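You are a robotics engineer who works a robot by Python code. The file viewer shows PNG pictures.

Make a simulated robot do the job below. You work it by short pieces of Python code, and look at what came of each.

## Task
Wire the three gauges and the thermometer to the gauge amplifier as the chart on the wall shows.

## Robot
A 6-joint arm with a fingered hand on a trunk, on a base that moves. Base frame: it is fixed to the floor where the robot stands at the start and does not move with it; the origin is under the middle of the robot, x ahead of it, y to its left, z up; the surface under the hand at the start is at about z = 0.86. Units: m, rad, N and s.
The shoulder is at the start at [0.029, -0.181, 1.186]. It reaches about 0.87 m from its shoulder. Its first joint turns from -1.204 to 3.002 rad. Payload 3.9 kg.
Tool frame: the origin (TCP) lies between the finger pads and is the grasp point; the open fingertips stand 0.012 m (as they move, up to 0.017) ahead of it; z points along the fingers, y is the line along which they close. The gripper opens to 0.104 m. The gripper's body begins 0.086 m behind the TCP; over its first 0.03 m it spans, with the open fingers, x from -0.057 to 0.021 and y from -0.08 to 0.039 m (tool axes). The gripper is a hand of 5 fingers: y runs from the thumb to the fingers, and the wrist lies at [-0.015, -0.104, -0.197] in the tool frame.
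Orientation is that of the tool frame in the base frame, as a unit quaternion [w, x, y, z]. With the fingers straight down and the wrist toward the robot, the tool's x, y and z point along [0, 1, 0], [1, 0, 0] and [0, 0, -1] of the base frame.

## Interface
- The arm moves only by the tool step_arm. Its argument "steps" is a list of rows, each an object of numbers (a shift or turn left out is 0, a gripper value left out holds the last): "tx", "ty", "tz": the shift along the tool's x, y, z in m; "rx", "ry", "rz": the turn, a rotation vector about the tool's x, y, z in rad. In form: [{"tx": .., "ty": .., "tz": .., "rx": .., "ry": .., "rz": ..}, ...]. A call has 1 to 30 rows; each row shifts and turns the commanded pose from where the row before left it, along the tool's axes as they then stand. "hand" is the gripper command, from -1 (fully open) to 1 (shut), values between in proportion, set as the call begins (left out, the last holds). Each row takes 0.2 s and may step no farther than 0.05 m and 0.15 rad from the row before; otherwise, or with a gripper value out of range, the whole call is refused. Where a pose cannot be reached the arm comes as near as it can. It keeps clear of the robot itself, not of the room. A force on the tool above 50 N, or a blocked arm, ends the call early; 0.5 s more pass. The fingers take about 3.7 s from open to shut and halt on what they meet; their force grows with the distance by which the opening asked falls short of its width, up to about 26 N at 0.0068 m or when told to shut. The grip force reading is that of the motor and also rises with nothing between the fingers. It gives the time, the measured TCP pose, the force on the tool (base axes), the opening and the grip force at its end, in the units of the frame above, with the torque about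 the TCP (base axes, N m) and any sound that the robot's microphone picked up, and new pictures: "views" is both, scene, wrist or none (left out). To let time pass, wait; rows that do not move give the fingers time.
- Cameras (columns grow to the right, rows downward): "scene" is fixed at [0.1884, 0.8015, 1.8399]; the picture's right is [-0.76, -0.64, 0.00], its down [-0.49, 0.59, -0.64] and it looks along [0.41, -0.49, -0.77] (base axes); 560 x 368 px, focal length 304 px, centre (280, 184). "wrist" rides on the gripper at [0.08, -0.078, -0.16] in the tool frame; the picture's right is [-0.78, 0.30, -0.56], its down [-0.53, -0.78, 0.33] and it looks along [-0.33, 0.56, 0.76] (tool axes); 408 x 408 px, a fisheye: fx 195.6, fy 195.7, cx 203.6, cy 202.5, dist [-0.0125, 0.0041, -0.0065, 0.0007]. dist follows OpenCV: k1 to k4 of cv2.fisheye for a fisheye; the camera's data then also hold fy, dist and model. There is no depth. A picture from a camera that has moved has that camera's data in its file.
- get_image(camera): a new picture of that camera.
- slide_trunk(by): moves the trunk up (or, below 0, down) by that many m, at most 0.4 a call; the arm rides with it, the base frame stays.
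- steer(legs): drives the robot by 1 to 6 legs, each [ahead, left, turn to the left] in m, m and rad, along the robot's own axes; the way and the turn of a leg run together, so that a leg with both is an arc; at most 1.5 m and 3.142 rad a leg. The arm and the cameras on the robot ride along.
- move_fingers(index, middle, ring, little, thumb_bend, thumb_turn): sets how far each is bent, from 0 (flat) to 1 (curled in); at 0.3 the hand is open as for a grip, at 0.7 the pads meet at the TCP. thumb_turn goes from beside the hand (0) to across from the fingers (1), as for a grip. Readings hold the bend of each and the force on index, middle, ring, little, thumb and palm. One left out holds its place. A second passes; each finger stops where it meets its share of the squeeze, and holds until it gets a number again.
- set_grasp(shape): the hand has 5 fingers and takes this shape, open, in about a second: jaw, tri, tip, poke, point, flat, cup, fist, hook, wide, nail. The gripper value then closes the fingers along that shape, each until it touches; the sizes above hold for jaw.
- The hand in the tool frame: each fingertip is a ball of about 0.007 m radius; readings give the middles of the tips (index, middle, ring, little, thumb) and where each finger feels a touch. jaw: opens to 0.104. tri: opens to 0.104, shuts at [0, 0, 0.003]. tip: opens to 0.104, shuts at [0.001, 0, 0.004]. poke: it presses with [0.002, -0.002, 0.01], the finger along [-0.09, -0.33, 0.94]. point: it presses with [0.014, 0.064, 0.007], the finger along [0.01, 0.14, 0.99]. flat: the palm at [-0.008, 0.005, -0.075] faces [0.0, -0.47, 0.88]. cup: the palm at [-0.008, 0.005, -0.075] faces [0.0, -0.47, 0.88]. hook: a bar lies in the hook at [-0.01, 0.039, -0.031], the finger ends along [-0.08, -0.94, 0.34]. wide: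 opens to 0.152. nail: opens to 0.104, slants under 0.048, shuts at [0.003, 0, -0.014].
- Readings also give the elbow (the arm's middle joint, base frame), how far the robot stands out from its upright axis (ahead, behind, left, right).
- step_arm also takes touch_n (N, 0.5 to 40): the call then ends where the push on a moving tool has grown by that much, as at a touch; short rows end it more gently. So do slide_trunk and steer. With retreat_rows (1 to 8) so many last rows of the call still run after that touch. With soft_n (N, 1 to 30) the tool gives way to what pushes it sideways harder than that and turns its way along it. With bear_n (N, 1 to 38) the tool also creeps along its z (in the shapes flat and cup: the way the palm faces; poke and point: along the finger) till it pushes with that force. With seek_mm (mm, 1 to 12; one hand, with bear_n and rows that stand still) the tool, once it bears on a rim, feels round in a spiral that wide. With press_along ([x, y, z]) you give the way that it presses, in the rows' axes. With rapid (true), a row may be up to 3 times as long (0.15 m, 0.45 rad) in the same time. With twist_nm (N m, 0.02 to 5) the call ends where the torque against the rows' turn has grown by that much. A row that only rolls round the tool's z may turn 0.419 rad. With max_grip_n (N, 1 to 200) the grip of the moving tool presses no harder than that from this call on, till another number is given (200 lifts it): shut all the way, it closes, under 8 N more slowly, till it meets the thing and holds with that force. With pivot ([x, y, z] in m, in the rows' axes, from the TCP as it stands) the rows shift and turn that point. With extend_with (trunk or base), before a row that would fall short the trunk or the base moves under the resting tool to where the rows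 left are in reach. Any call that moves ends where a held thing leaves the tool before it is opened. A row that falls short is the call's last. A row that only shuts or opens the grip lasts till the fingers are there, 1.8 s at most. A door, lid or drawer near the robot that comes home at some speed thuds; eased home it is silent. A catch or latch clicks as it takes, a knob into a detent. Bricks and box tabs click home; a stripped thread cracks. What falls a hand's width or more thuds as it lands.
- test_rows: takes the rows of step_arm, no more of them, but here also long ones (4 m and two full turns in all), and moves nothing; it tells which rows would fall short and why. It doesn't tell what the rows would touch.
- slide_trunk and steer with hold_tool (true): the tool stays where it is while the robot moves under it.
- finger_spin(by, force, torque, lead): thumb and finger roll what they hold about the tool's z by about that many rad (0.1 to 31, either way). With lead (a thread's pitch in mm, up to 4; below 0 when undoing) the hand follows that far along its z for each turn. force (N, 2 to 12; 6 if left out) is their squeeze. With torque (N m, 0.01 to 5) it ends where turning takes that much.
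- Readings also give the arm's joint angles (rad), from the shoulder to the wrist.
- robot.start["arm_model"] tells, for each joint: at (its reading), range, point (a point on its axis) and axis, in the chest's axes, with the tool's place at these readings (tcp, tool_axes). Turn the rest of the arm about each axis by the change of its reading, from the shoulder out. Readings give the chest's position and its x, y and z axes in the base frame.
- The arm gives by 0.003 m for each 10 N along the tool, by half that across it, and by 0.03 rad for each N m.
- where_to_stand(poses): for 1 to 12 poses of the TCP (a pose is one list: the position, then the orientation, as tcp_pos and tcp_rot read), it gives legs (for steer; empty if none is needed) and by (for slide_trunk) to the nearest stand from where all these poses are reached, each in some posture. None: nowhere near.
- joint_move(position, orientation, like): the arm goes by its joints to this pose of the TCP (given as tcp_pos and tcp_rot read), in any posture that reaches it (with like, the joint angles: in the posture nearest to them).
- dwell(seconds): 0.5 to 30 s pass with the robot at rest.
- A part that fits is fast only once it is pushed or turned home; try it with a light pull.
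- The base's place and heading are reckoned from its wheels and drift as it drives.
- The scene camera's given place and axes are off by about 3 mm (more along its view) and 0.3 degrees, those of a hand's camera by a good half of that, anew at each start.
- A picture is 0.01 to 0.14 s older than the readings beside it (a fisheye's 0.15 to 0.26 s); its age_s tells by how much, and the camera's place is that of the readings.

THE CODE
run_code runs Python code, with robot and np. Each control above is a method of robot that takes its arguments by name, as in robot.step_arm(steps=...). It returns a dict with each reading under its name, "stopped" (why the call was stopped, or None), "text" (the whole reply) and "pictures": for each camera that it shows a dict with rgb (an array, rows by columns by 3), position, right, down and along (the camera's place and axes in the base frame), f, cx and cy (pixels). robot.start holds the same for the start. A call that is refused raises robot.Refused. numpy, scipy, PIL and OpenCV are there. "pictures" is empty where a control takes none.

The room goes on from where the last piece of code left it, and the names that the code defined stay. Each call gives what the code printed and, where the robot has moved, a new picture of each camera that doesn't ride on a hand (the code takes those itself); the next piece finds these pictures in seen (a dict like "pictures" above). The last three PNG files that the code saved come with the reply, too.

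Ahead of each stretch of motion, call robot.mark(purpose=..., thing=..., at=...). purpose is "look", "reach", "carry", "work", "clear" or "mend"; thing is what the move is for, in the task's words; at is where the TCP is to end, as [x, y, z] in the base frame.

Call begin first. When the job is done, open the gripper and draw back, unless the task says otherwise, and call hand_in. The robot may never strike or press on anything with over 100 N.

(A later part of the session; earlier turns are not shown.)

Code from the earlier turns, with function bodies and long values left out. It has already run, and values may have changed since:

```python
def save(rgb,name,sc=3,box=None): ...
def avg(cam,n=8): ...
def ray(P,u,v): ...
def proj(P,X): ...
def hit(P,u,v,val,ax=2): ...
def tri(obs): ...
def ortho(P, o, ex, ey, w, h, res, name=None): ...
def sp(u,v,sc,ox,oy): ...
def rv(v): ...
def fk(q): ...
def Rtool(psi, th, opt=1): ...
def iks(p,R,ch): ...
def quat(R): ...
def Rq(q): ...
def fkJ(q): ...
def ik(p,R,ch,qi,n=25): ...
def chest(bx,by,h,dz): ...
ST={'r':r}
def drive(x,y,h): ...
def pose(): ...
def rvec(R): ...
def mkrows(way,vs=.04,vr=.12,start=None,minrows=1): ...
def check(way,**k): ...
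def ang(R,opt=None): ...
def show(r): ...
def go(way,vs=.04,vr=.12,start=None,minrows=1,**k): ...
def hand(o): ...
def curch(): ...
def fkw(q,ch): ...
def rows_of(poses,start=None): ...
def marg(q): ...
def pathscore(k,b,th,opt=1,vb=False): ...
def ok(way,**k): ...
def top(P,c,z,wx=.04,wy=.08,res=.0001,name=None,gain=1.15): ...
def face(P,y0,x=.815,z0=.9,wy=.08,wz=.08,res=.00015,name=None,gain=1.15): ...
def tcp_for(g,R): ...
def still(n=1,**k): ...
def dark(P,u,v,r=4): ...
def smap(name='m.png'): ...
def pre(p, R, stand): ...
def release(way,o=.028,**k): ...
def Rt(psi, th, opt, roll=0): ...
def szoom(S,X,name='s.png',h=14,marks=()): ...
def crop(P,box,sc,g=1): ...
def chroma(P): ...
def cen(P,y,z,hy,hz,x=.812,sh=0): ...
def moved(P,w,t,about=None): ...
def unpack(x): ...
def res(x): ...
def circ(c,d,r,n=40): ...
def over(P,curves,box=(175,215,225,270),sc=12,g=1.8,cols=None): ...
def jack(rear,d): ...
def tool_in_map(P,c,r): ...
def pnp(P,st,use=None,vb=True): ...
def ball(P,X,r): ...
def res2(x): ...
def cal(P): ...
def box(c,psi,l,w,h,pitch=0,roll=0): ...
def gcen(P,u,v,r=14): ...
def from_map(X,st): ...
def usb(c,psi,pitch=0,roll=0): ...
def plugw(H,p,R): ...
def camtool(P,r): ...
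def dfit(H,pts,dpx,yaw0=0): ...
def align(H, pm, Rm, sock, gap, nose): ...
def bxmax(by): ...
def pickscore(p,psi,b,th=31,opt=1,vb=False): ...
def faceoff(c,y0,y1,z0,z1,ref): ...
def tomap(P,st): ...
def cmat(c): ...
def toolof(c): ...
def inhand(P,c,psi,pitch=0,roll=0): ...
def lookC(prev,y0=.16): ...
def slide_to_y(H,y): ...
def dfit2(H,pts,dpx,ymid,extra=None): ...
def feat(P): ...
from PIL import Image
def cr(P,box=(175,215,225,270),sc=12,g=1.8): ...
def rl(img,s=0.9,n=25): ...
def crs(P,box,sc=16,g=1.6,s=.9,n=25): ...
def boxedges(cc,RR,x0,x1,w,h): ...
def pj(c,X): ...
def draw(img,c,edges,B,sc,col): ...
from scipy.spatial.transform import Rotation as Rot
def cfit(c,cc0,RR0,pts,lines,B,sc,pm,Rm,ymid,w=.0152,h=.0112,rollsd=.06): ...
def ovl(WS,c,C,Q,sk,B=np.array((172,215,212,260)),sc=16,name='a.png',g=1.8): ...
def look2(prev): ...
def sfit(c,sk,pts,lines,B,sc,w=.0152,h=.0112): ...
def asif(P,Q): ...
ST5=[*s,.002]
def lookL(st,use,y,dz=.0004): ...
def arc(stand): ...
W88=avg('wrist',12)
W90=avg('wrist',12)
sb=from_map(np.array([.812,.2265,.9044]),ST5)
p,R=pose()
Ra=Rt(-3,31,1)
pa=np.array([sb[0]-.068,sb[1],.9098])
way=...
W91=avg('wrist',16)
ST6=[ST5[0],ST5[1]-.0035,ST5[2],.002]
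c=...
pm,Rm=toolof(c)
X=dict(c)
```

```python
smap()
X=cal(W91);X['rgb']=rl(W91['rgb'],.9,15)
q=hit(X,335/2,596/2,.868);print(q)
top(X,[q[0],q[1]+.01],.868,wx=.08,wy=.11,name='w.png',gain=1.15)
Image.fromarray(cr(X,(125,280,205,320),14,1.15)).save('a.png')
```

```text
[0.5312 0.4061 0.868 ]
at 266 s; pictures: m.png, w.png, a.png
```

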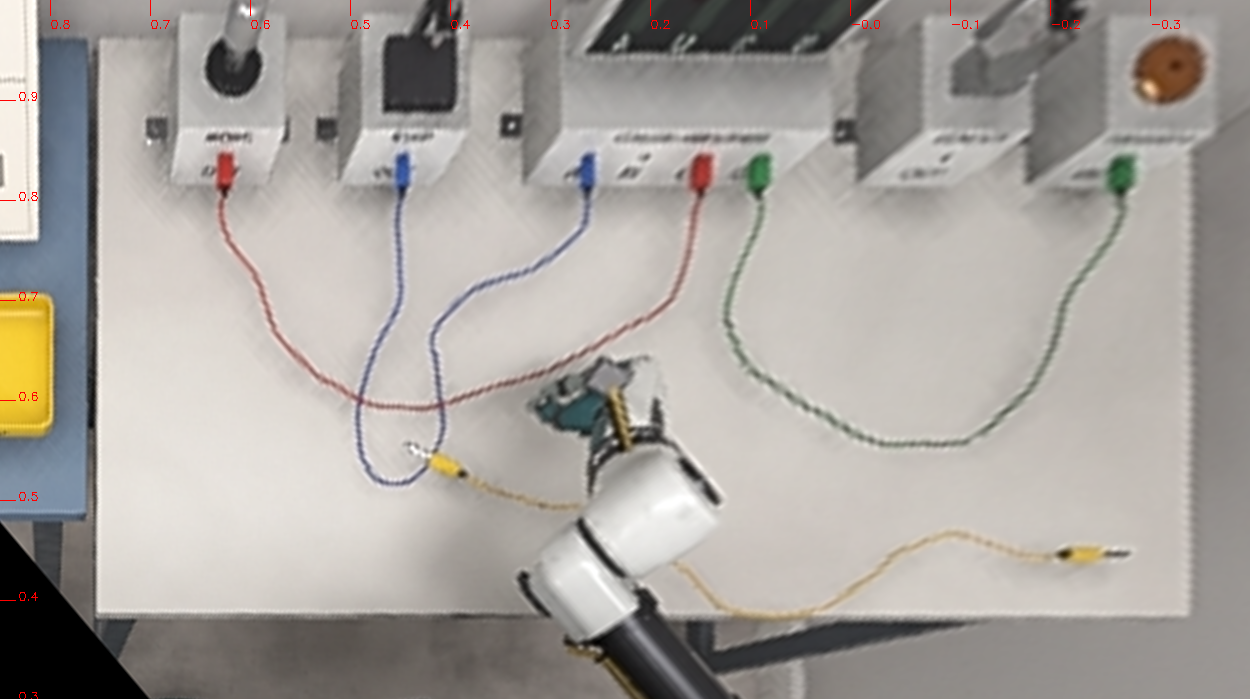

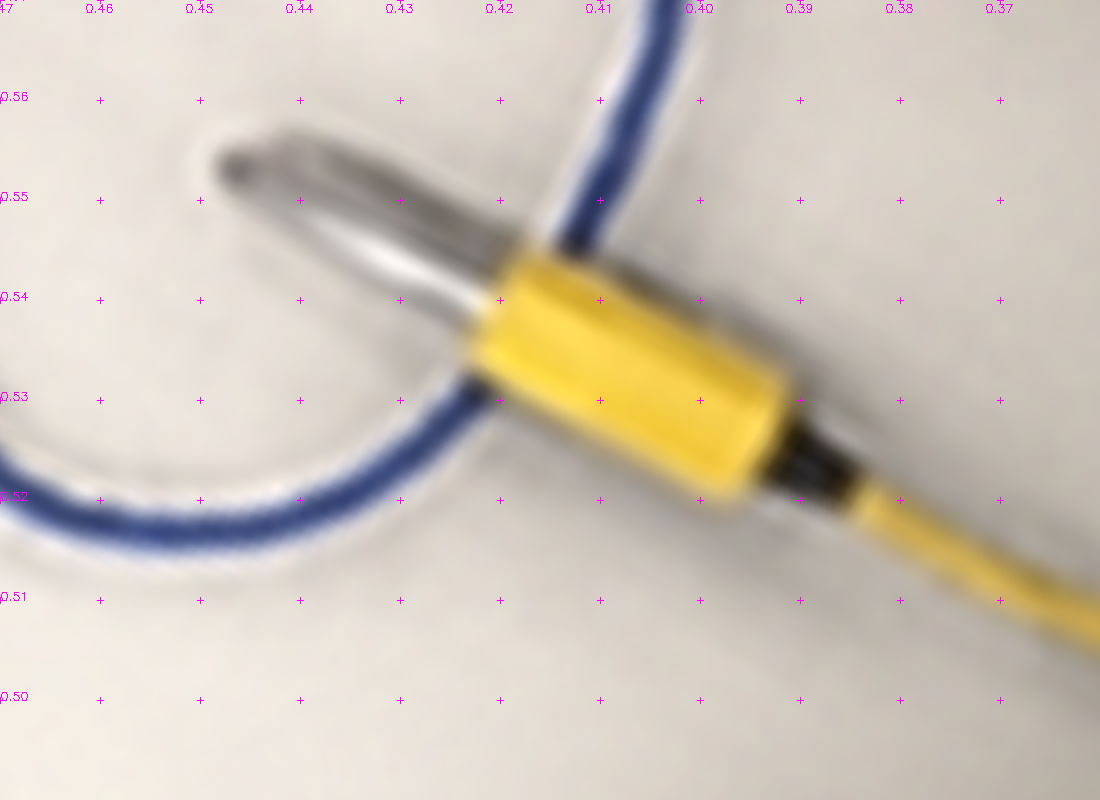

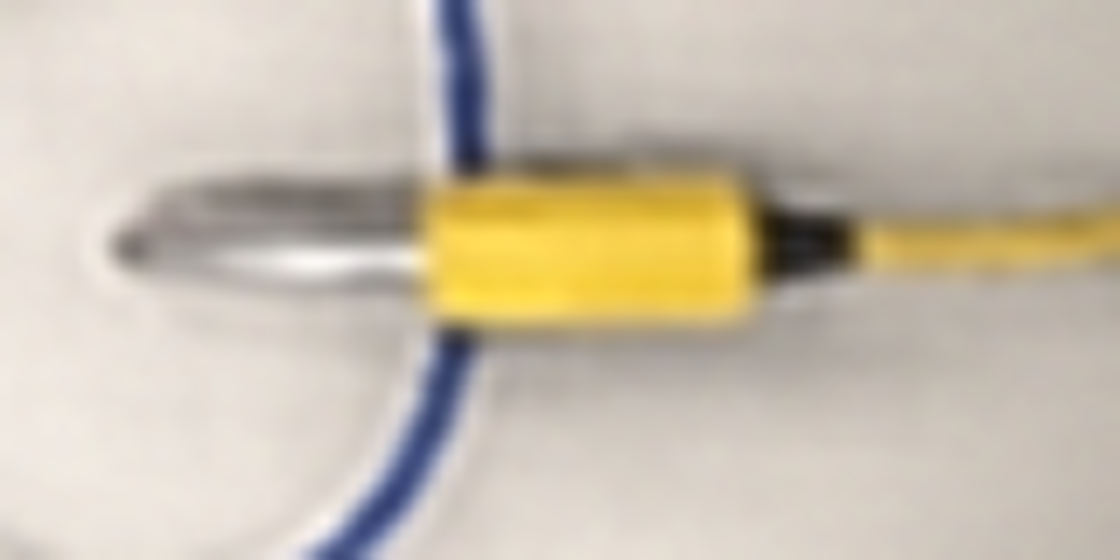

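```python
for th in (5,10,15):
    Rg=Rt(63,th,1);g=tcp_for(np.array([.5315,.405,.866]),Rg);g[2]=.872
    Ra=Rt(-3,th,1)
    way=[(g+[0,0,.04],Rg),(g,Rg),(g+[0,0,.04],Rg),(np.array([.69,.30,.93]),Rt(15,th,1)),(np.array([.78,.225,.909]),Ra)]
    print(th,ok(way,vs=.045,vr=.14))
    print(ok(way+[(np.array([.803,.225,.907]),Ra)],vs=.045,vr=.14))
```

```text
every row is in reach
5 True
would fall short: row 17 (row 17: joint 3 at its end (1 is at the shoulder); short by 0.019 m and 0.0 rad; the last pose is in reach with the trunk moved by -0.15 m; with extend_with the robot looks for a place from which the rows are in reach)
False
every row is in reach
10 True
would fall short: row 17 (row 17: the arm is stretched; short by 0.004 m and 0.0 rad; another posture of the arm reaches the last pose; with extend_with the robot looks for a place from which the rows are in reach)
False
every row is in reach
15 True
every row is in reach
True
at 266 s; pictures: scene
```

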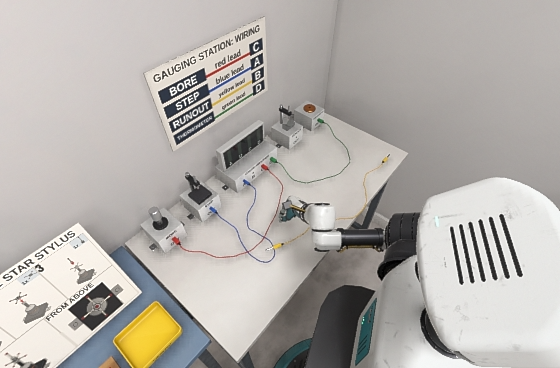

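```python
Rg=Rt(63,10,1);g=tcp_for(np.array([.5317,.4053,.866]),Rg);g[2]=.886
robot.mark(purpose='mend',thing='fallen plug of the yellow lead',at=[g[0],g[1],.871])
r=go([(g+[0,0,.025],Rg),(g,Rg)],vs=.018,vr=.09,hand=hand(.028))
W92=avg('wrist',16)
X2=cal(W92);X2['rgb']=rl(W92['rgb'],.9,15)
top(X2,[q[0],q[1]+.01],.868,wx=.08,wy=.11,name='w.png',gain=1.15)
Image.fromarray(cr(X2,(135,205,225,285),11,1.15)).save('a.png')
print(toolof(X2)[0],X2['position'],X['position'])
```

```text
t 268.8 stop: None p [0.5308, 0.4047, 0.8859] ang [62.84 10.12 -0.27] F [-0.7, -0.1, 0.3] T [0.01, -0.01, -0.03] op 0.0266 ff 0.0 [0.1, 0.1, 0.0, 0.0, 0.0, 0.1] tips [-0.0002, 0.0224, 0.0037] [0.0002, -0.0219, 0.0031]
   > joints allow a turn about the tool's z of: [1.222, -2.967]
[0.5309 0.4042 0.8853] [0.4841 0.483  1.06  ] [0.4959 0.3972 1.1334]
at 269 s; pictures: scene, w.png, a.png
```

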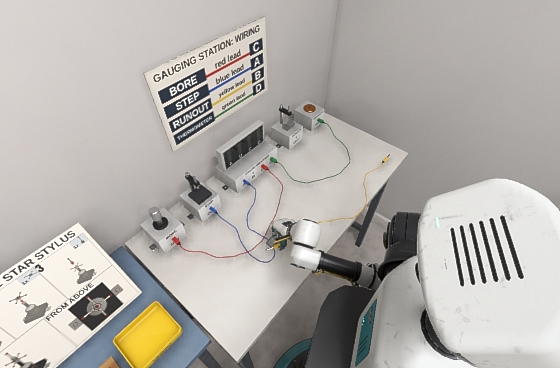

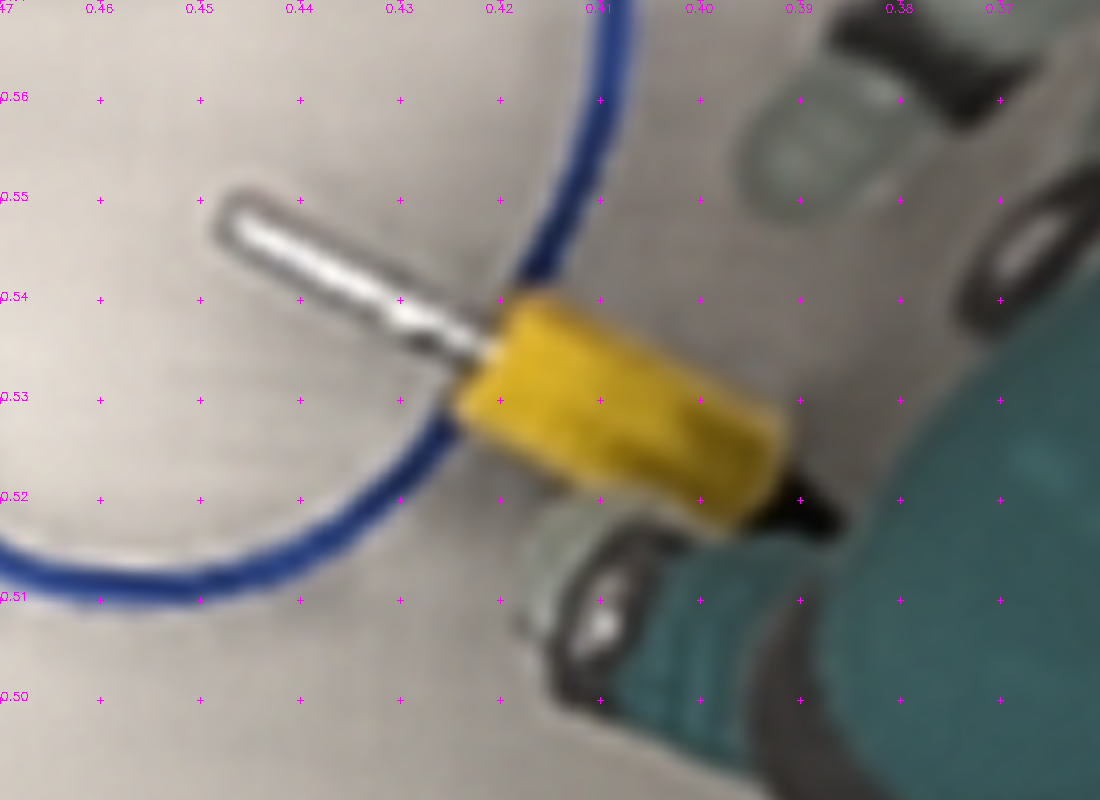

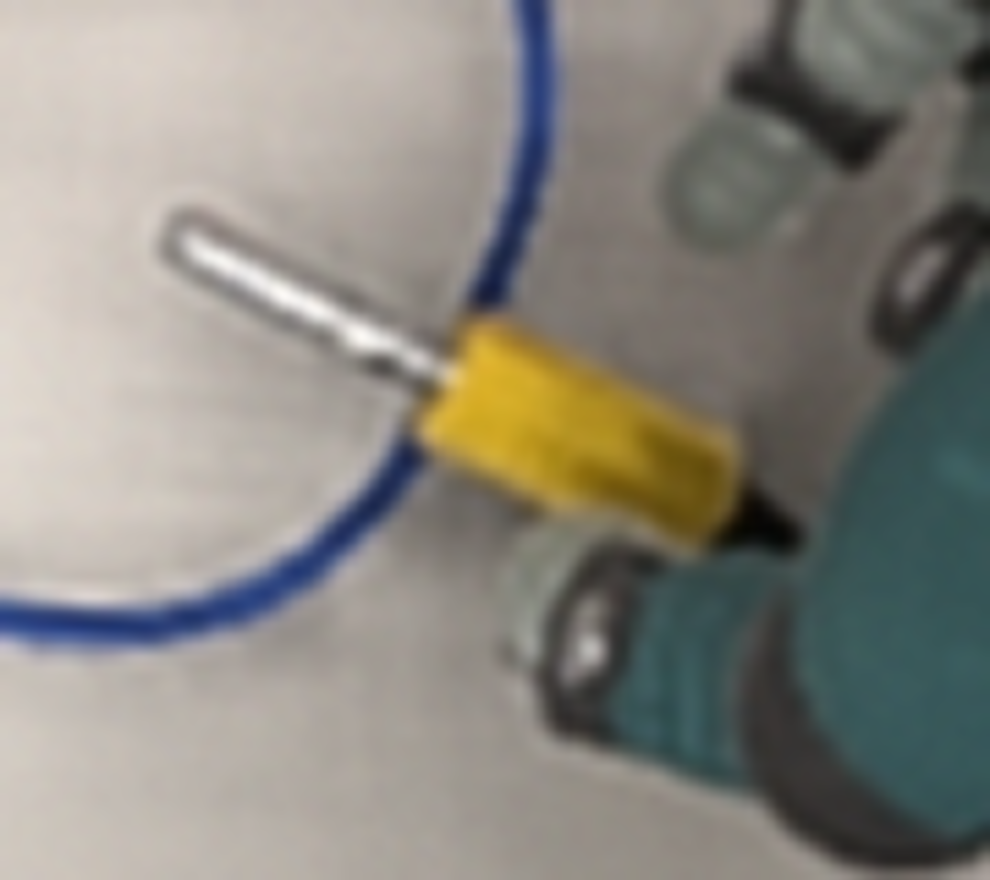

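```python
p,R=pose()
Rg=Rt(62.5,3,1)
r=go([(p+np.array([-.0024,.0002,-.007]),Rg),(p+np.array([-.0024,.0002,-.018]),Rg)],vs=.0035,vr=.07,touch_n=5)
p,R=pose()
r=go([(p+np.array([0,0,-.0012]),R)],vs=.003)
r=still(1,hand=1)
W93=avg('wrist',16)
X2=cal(W93);X2['rgb']=rl(W93['rgb'],.9,15)
top(X2,[q[0],q[1]+.01],.8662,wx=.08,wy=.11,name='w.png',gain=1.15)
print(toolof(X2)[0])
```

```text
t 270.7 stop: stopped in row 7: the force on the tool changed by as much as was asked; the commanded pose now lies on the row's line, as far along as the tool got p [0.5311, 0.4043, 0.8722] ang [62.41  2.71  0.17] F [0.5, 0.5, 2.2] T [-0.02, -0.01, 0.03] op 0.0266 ff 0.0 [0.8, 0.1, 0.1, 0.0, 0.0, 0.0] tips [0.0001, 0.0209, 0.004] [0.0002, -0.0219, 0.0031]
   > touch: [[0.0035, 0.0234, 0.0135], -, -, -, -]
   > joints allow a turn about the tool's z of: [0.349, -2.793]
   > stopped in row 7: the force on the tool changed by as much as was asked; the commanded pose now lies on the row's line, as far along as the tool got
t 271.4 stop: None p [0.5293, 0.4056, 0.8725] ang [62.41  2.71  0.17] F [-0.9, 0.7, 3.1] T [0.02, 0.04, -0.01] op 0.0287 ff 0.1 [0.1, 0.1, 0.0, 0.0, 2.6, 0.0] tips [0.0001, 0.0199, 0.0036] [-0.0007, -0.0208, 0.003]
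   > touch: [-, -, -, -, [0.0026, -0.0238, 0.0121]]
   > joints allow a turn about the tool's z of: [0.349, -2.793]
t 273.2 stop: None p [0.5306, 0.4051, 0.8725] ang [62.41  2.91  0.29] F [0.2, -1.3, 3.8] T [-0.03, -0.04, 0.01] op 0.0055 ff 26.1 [29.8, 0.0, 0.0, 0.0, 26.3, 0.0] tips [0.0013, 0.0109, 0.0035] [-0.0023, -0.0107, 0.0029]
   > mean force: [0.51, -0.04, 3.56]
   > touch: [[0.0015, 0.0079, 0.006], -, -, -, [-0.0002, -0.0061, 0.003]]
   > joints allow a turn about the tool's z of: [0.349, -2.793]
[0.5306 0.404  0.8719]
at 273 s; pictures: scene, w.png
```

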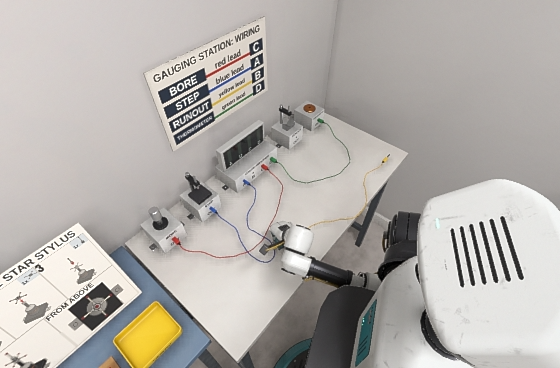

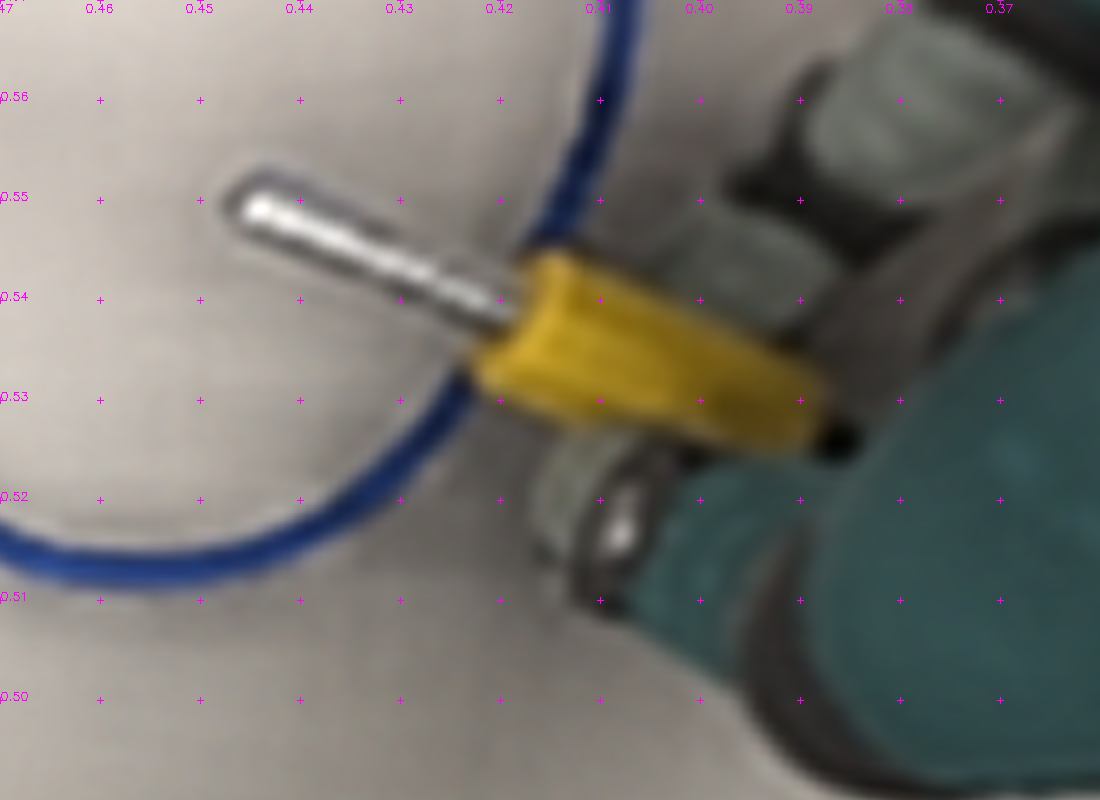

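```python
p,R=pose()
robot.mark(purpose='carry',thing='yellow plug to amplifier socket B',at=[.741,.2247,.910])
r=go([(p+np.array([0,0,.02]),R)],vs=.007,start=(p+[0,0,-.003],R))
W94=avg('wrist',16)
X3=cal(W94);X3['rgb']=rl(W94['rgb'],.9,15)
top(asif(X3,W93),[q[0],q[1]+.01],.8662,wx=.08,wy=.11,name='w.png',gain=1.15)
print(toolof(X3)[0])
p,R=pose()
Ra=Rt(-3,3,1)
way=[(np.array([.60,.385,.905]),Rt(42,3,1)),(np.array([.665,.29,.912]),Rt(10,3,1)),(np.array([.70,.226,.911]),Ra)]
ok(way+[(np.array([.778,.225,.909]),Ra)])
```

```text
t 274.5 stop: None p [0.5296, 0.4043, 0.8926] ang [62.42  2.77  0.07] F [0.4, -0.5, 0.1] T [0.02, -0.02, -0.02] op 0.0055 ff 26.2 [26.0, 0.1, 0.1, 0.0, 26.1, 0.0] tips [0.0013, 0.0109, 0.0035] [0.0002, -0.0114, 0.0035]
   > touch: [[0.0012, 0.0071, 0.0045], -, -, -, [0.0005, -0.0067, 0.003]]
   > joints allow a turn about the tool's z of: [0.349, -2.793]
[0.5294 0.4052 0.8931]
every row is in reach
at 275 s; pictures: scene, w.png
```

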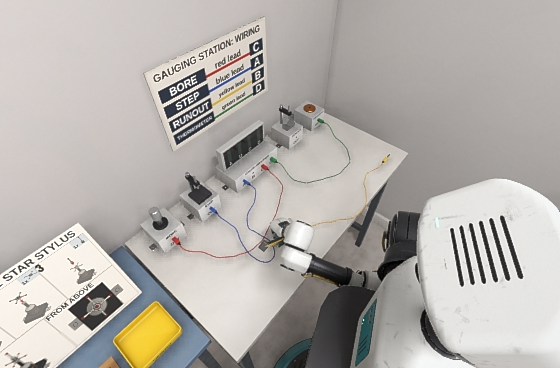

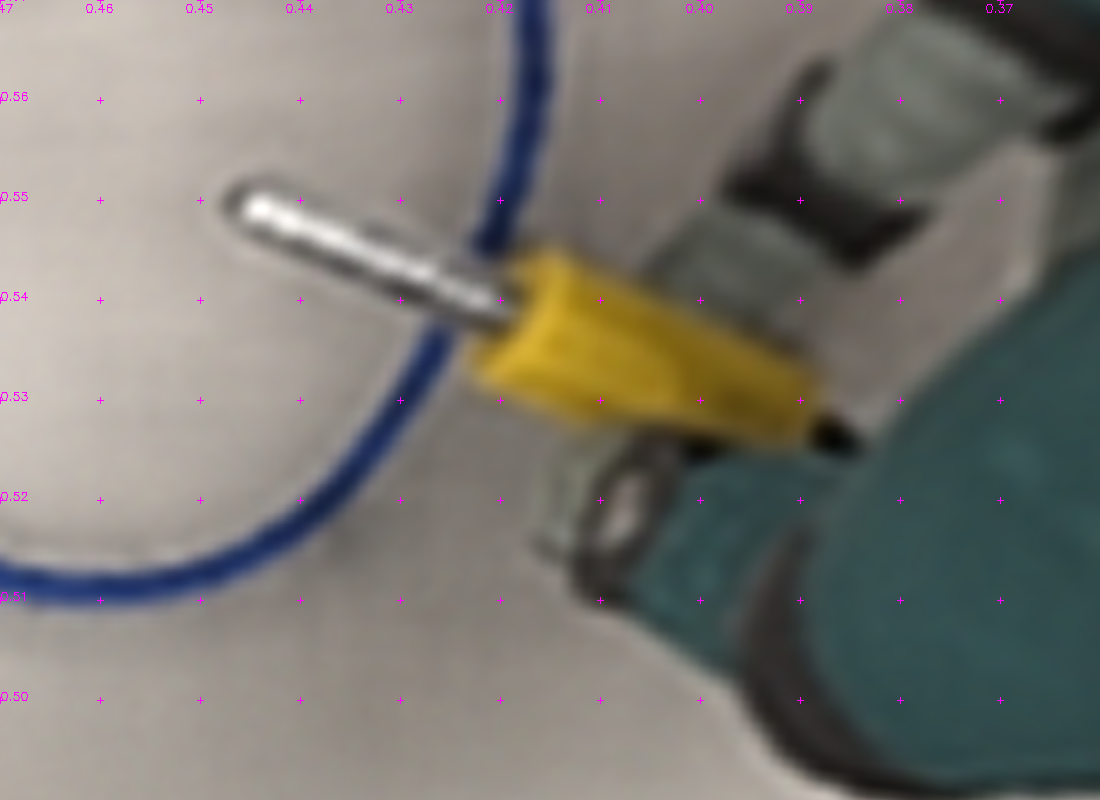

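```python
Ra=Rt(-6.4,3,1)
way=[(np.array([.60,.385,.905]),Rt(42,3,1)),(np.array([.66,.29,.911]),Rt(8,3,1)),(np.array([.70,.2285,.910]),Ra)]
r=go(way,vs=.025,vr=.1)
W95=avg('wrist',16)
try:
    c,s=pnp(W95,ST6,use=['sB','lB']);print(s)
except Exception as e:
    print('fail');c=tomap(W95,ST6)
pm,Rm=toolof(c);print(pm,toolof(cal(W95))[0])
X=dict(c);X['rgb']=rl(W95['rgb'],.9,15)
top(X,[.765,.23],.9044,wx=.14,wy=.15,res=.00015,name='w.png',gain=1.3)
top(asif(X,W93),[q[0],q[1]+.01],.8662,wx=.08,wy=.11,name='b.png',gain=1.15)
save(W95['rgb'],'a.png',2)
```

```text
t 277.8 stop: None p [0.702, 0.2302, 0.9099] ang [-6.19  3.1  -0.05] F [0.2, 0.4, -0.5] T [0.04, -0.02, -0.01] op 0.0051 ff 25.8 [24.7, 0.0, 0.0, 0.0, 24.5, 0.0] tips [0.0005, 0.0111, 0.0048] [0.0023, -0.0099, 0.0029]
   > touch: [[0.0009, 0.0079, 0.0036], -, -, -, [0.002, -0.0056, 0.0025]]
   > joints allow a turn about the tool's z of: [0.698, -3.142]
fail
[0.7043 0.2277 0.9102] [0.7015 0.2307 0.9102]
at 278 s; pictures: scene, w.png, b.png, a.png
```

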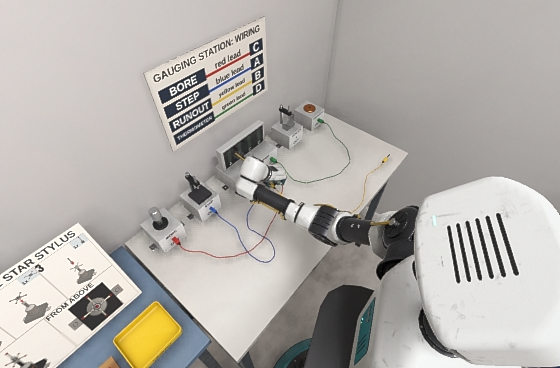

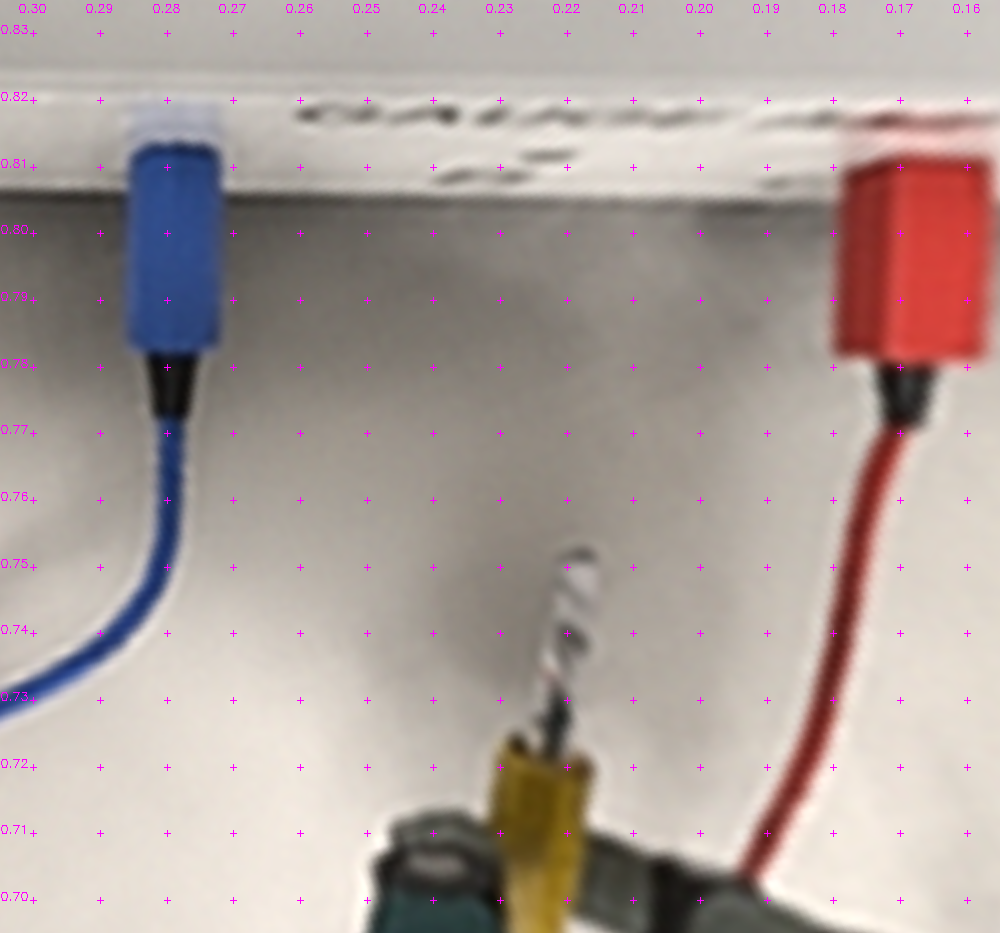

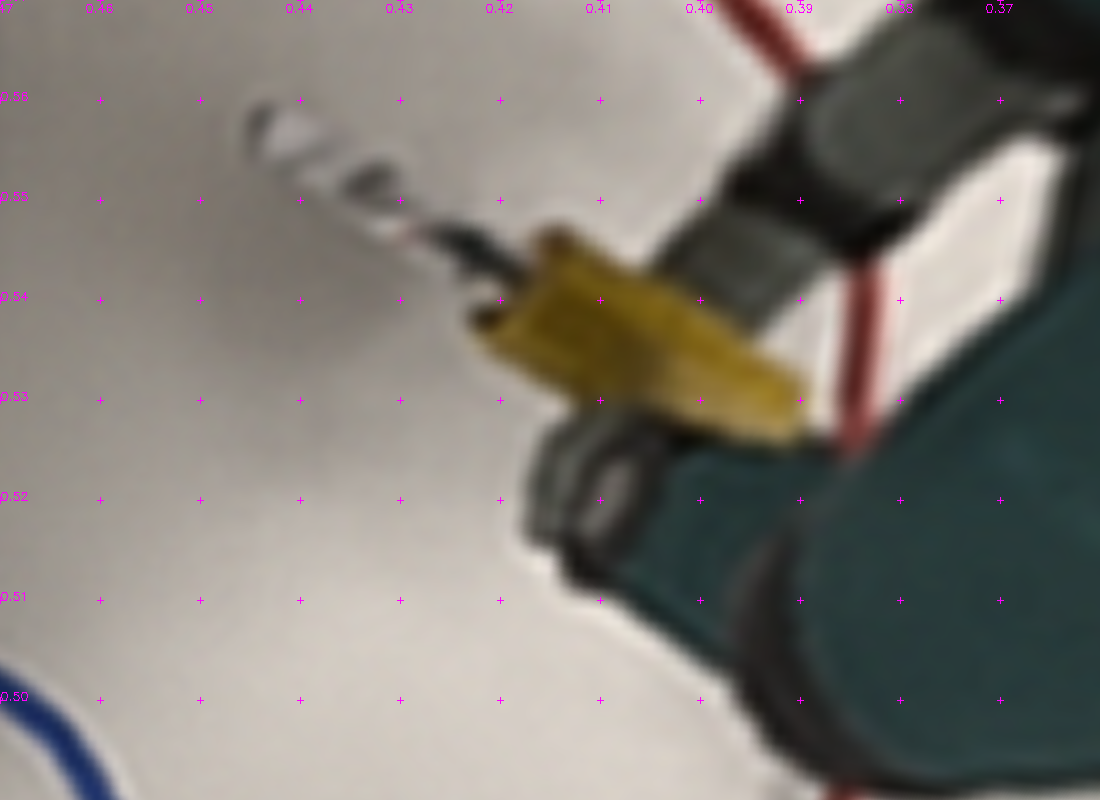

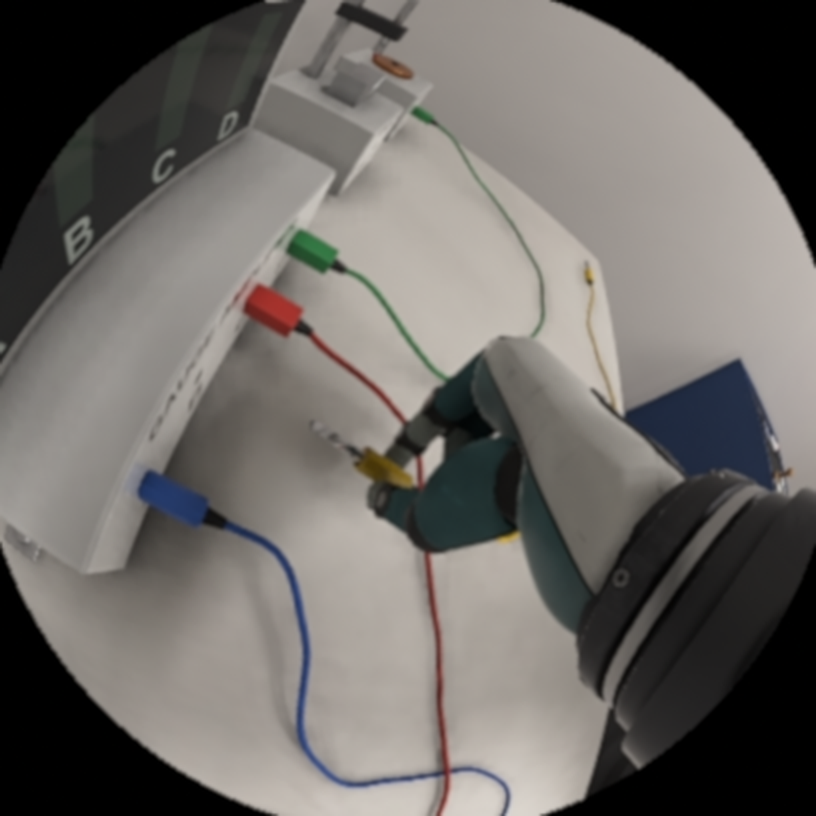

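```python
p,R=pose()
Rn=Rot.from_rotvec([0,0,np.radians(7)]).as_matrix()@R
pn=p+np.array([.053,-.0016,0])
robot.mark(purpose='carry',thing='yellow plug to amplifier socket B',at=list(pn))
r=go([(pn,Rn)],vs=.012,vr=.05)
ST6=[ST5[0],ST5[1]+.0035,ST5[2],.002]
def lookB():
    W=avg('wrist',16);c=tomap(W,ST6)
    pm,Rm=toolof(c);print(pm)
    X=dict(c);X['rgb']=rl(W['rgb'],.9,15)
    top(X,[.785,.23],.9044,wx=.09,wy=.15,res=.00012,name='w.png',gain=1.3)
    return W,X,pm,Rm
W96,X,pm,Rm=lookB()
top(asif(X,W93),[q[0],q[1]+.01],.8662,wx=.08,wy=.11,name='b.png',gain=1.15)
```

```text
t 280.2 stop: None p [0.7527, 0.2272, 0.9107] ang [0.91 3.32 0.14] F [-0.8, 0.5, -0.6] T [0.02, -0.03, 0.01] op 0.0052 ff 25.4 [25.9, 0.0, 0.0, 0.1, 25.8, 0.0] tips [0.001, 0.0117, 0.0046] [-0.0007, -0.0099, 0.002]
   > touch: [[0.0004, 0.0075, 0.0044], -, -, -, [-0.0004, -0.0061, 0.003]]
   > joints allow a turn about the tool's z of: [0.175, -2.443]
[0.7566 0.2314 0.9107]
at 280 s; pictures: scene, w.png, b.png
```

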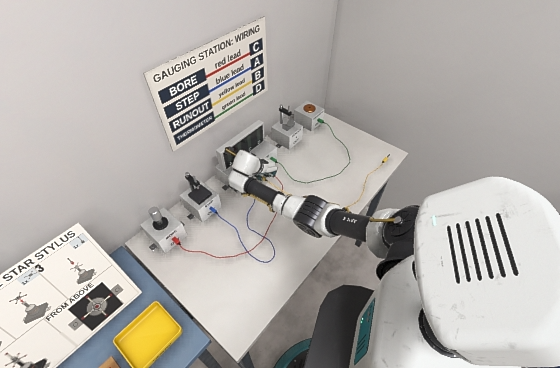

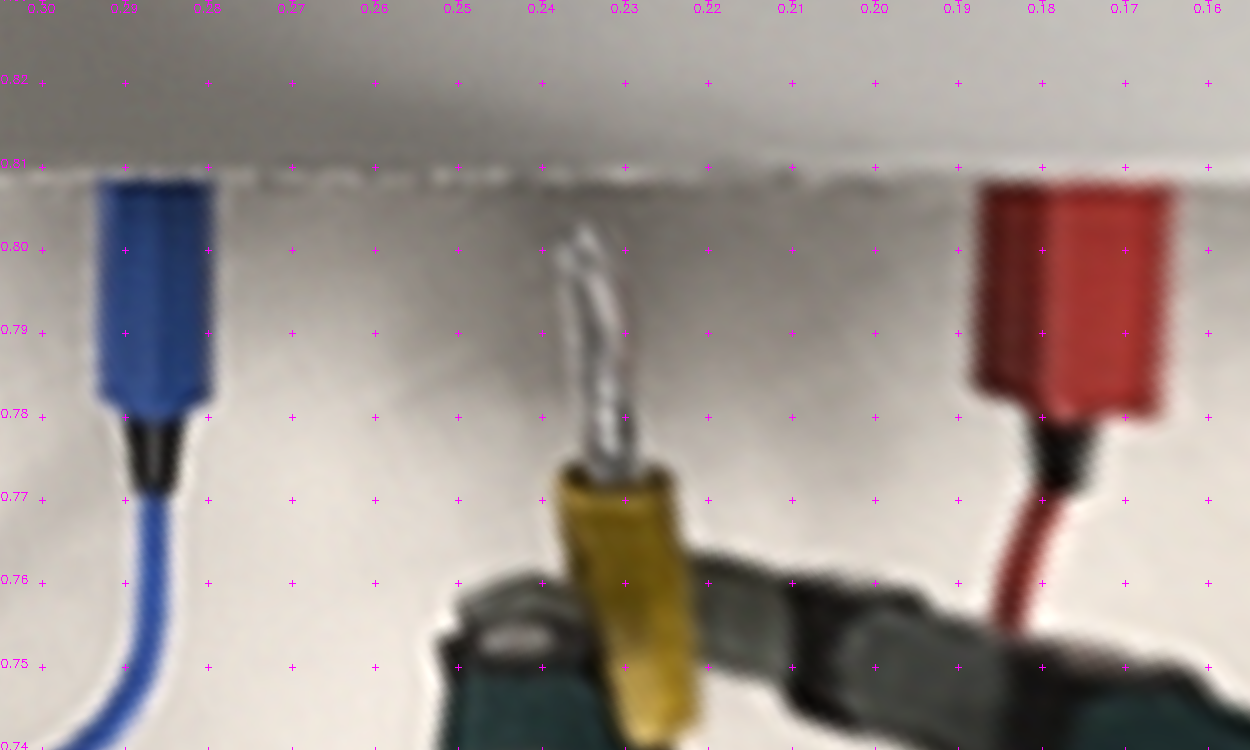

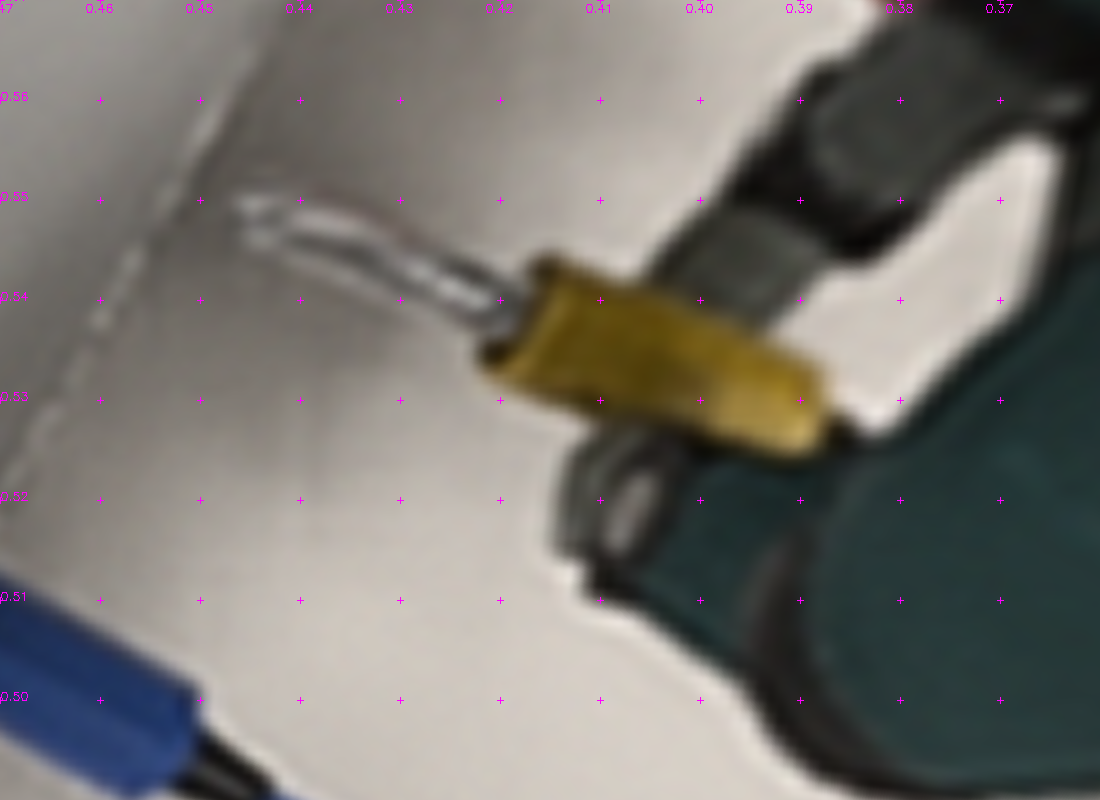

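```python
p,R=pose()
Rn=Rot.from_rotvec([0,0,np.radians(-8.5)]).as_matrix()@R
pn=p+np.array([.004,.0025,-.0003])
r=go([(pn,Rn)],vs=.004,vr=.04)
W97,X,pm,Rm=lookB()
```

```text
t 281.9 stop: None p [0.7588, 0.2294, 0.9127] ang [-7.47  3.01  0.38] F [-0.7, 1.5, -1.1] T [-0.02, 0.0, 0.02] op 0.0052 ff 25.8 [26.3, 0.0, 0.0, 0.0, 26.3, 0.0] tips [0.001, 0.0117, 0.0046] [-0.0003, -0.01, 0.0023]
   > touch: [[0.0014, 0.0088, 0.0033], -, -, -, [0.0, -0.0057, 0.0027]]
   > joints allow a turn about the tool's z of: [0.0, -2.618]
[0.7584 0.2347 0.9123]
at 282 s; pictures: scene, w.png
```

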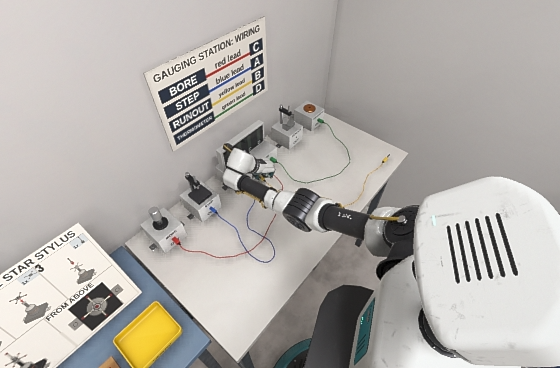

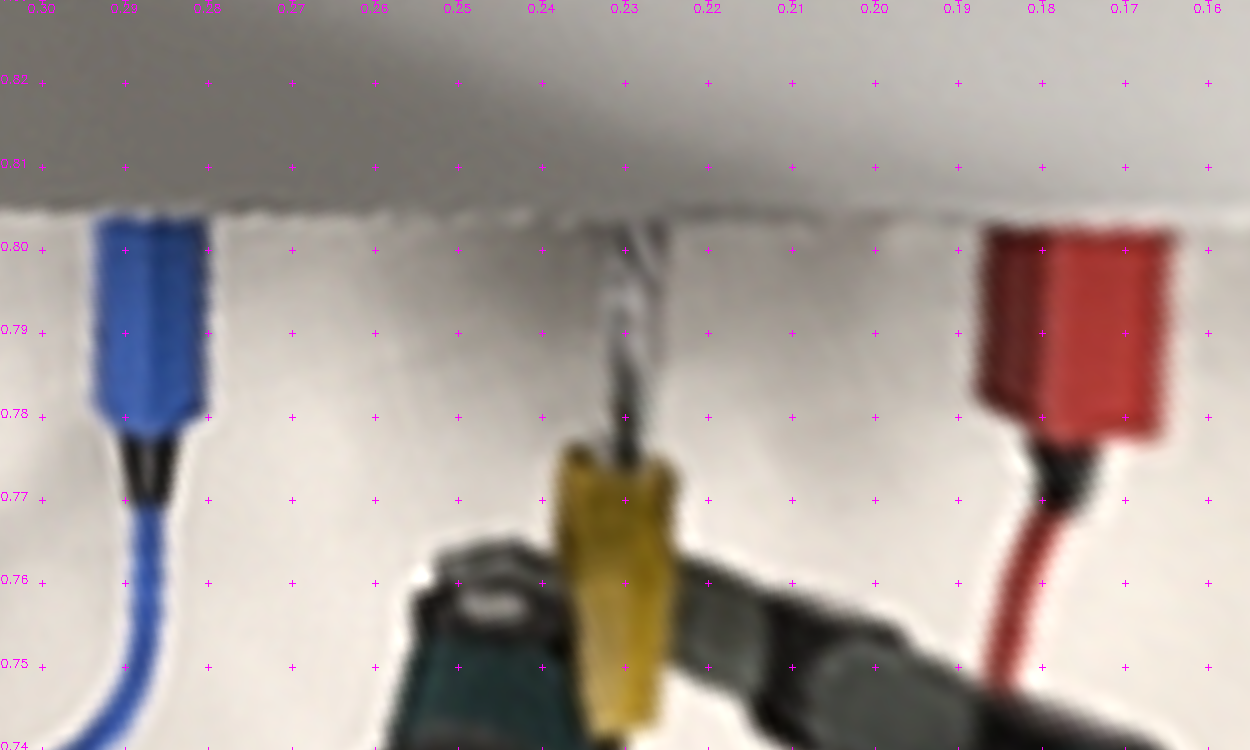

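```python
p,R=pose()
d=np.array([1,-.025,0])
Rn=Rot.from_rotvec([0,0,np.radians(1.7)]).as_matrix()@R
p1=p+np.array([.001,.0004,-.002])
way=[(p1,Rn),(p1+d*.018,Rn)]
ok(way,vs=.002)
print(ST['r']['text'])
for P in (W95,W96,W97): print(toolof(cal(P))[0])
print([np.round(toolof(cal(avg('wrist',1)))[0],4) for i in range(3)])
```

```text
every row is in reach
t: 281.9
tcp_pos: [0.7588, 0.2294, 0.9127]
tcp_rot: [0.005, 0.997, -0.065, 0.026]
force: [-0.7, 1.5, -1.1]
wrist_torque: [-0.02, 0.0, 0.02]
opening: 0.0052
finger_force: 25.8
shape: tip
bend: [0.65, 1.0, 1.0, 1.0, 0.67, 1.0]
finger forces: [26.3, 0.0, 0.0, 0.0, 26.3, 0.0]
fingertips: [[0.001, 0.0117, 0.0046], [-0.008, -0.0023, -0.0584], [-0.0248, -0.004, -0.0657], [-0.0375, -0.0055, -0.0714], [-0.0003, -0.01, 0.0023]]
touch: [[0.0014, 0.0088, 0.0033], -, -, -, [0.0, -0.0057, 0.0027]]
joint angles: [0.826, 0.384, 0.0, 0.543, -0.394, -1.487, 1.822]
elbow: [0.4416, 0.3926, 1.1531]
joints allow a turn about the tool's z of: [0.0, -2.618]
trunk travel left (down, up): [-0.439, 0.018]
robot x, y, heading: [0.0961, 0.5956, 0.348]
stands out: [0.576, 0.323, 0.284, 0.606]
chest position: [0.0736, 0.5789, 1.3365]
chest axes: [[0.9401, 0.3408, -0.0027], [-0.3407, 0.9401, 0.0034], [0.0037, -0.0022, 1.0]]
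[0.7015 0.2307 0.9102]
[0.7538 0.2268 0.9107]
[0.7557 0.23   0.9123]
[array([0.7557, 0.23  , 0.9123]), array([0.7557, 0.23  , 0.9123]), array([0.7557, 0.23  , 0.9123])]
at 282 s; pictures: scene
```

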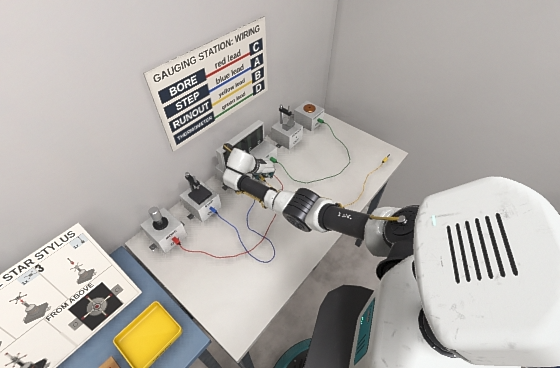

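```python
p1=p+np.array([.001,.0005,-.0017])
robot.mark(purpose='work',thing='yellow plug into amplifier socket B',at=list(p1+d*.018))
r=go([(p1,Rn),(p1+d*.018,Rn)],vs=.0018,vr=.03,touch_n=4)
W98,X,pm,Rm=lookB()
```

```text
t 283.8 stop: stopped in row 7: the force on the tool changed by as much as was asked; the commanded pose now lies on the row's line, as far along as the tool got p [0.7614, 0.2295, 0.9092] ang [-6.19  2.75 -0.03] F [-2.6, 0.0, -0.6] T [0.0, 0.01, 0.01] op 0.0052 ff 25.9 [26.4, 0.1, 0.0, 0.0, 26.3, 0.0] tips [0.001, 0.0117, 0.0046] [-0.0003, -0.01, 0.0023]
   > touch: [[0.0014, 0.0078, 0.0042], -, -, -, [-0.0005, -0.0059, 0.003]]
   > joints allow a turn about the tool's z of: [0.0, -2.618]
   > stopped in row 7: the force on the tool changed by as much as was asked; the commanded pose now lies on the row's line, as far along as the tool got
[0.7627 0.2355 0.9086]
at 284 s; pictures: scene, w.png
```

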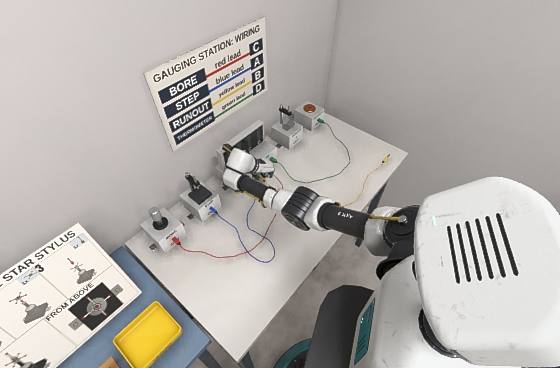

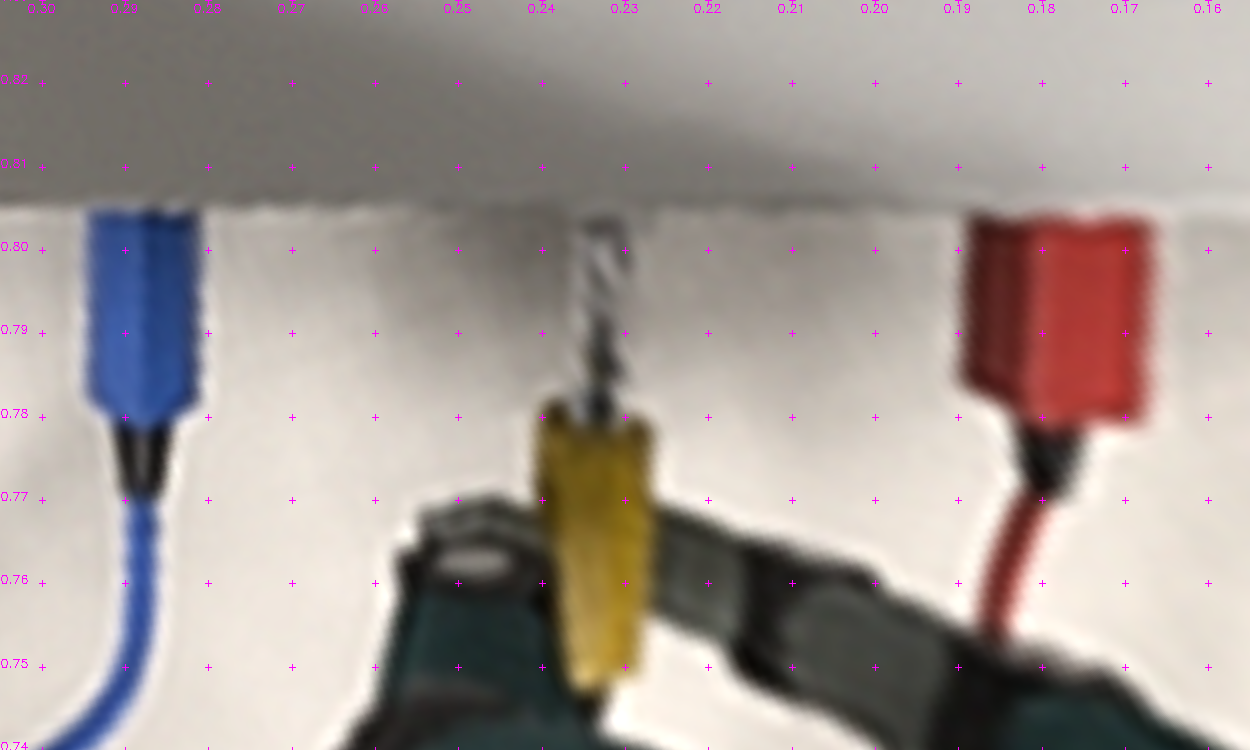

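```python
p,R=pose()
p1=p+np.array([-.0022,-.001,-.0024])
r=go([(p+[-.002,0,-.0005],R),(p1,R),(p1+d*.016,R)],vs=.0018,touch_n=6)
W99,X,pm,Rm=lookB()
```

```text
t 285.9 stop: stopped in row 8: the force on the tool changed by as much as was asked; the commanded pose now lies on the row's line, as far along as the tool got p [0.7601, 0.2312, 0.9066] ang [-6.08  2.75 -0.03] F [-4.4, 0.9, -1.0] T [0.01, 0.02, -0.01] op 0.005 ff 25.7 [25.4, 0.0, 0.0, 0.0, 25.7, 0.0] tips [0.001, 0.0117, 0.0046] [0.0006, -0.01, 0.0028]
   > touch: [[-0.0004, 0.0081, 0.0036], -, -, -, [0.0002, -0.0056, 0.0033]]
   > joints allow a turn about the tool's z of: [0.0, -2.443]
   > stopped in row 8: the force on the tool changed by as much as was asked; the commanded pose now lies on the row's line, as far along as the tool got
[0.7624 0.2352 0.9049]
at 286 s; pictures: scene, w.png
```

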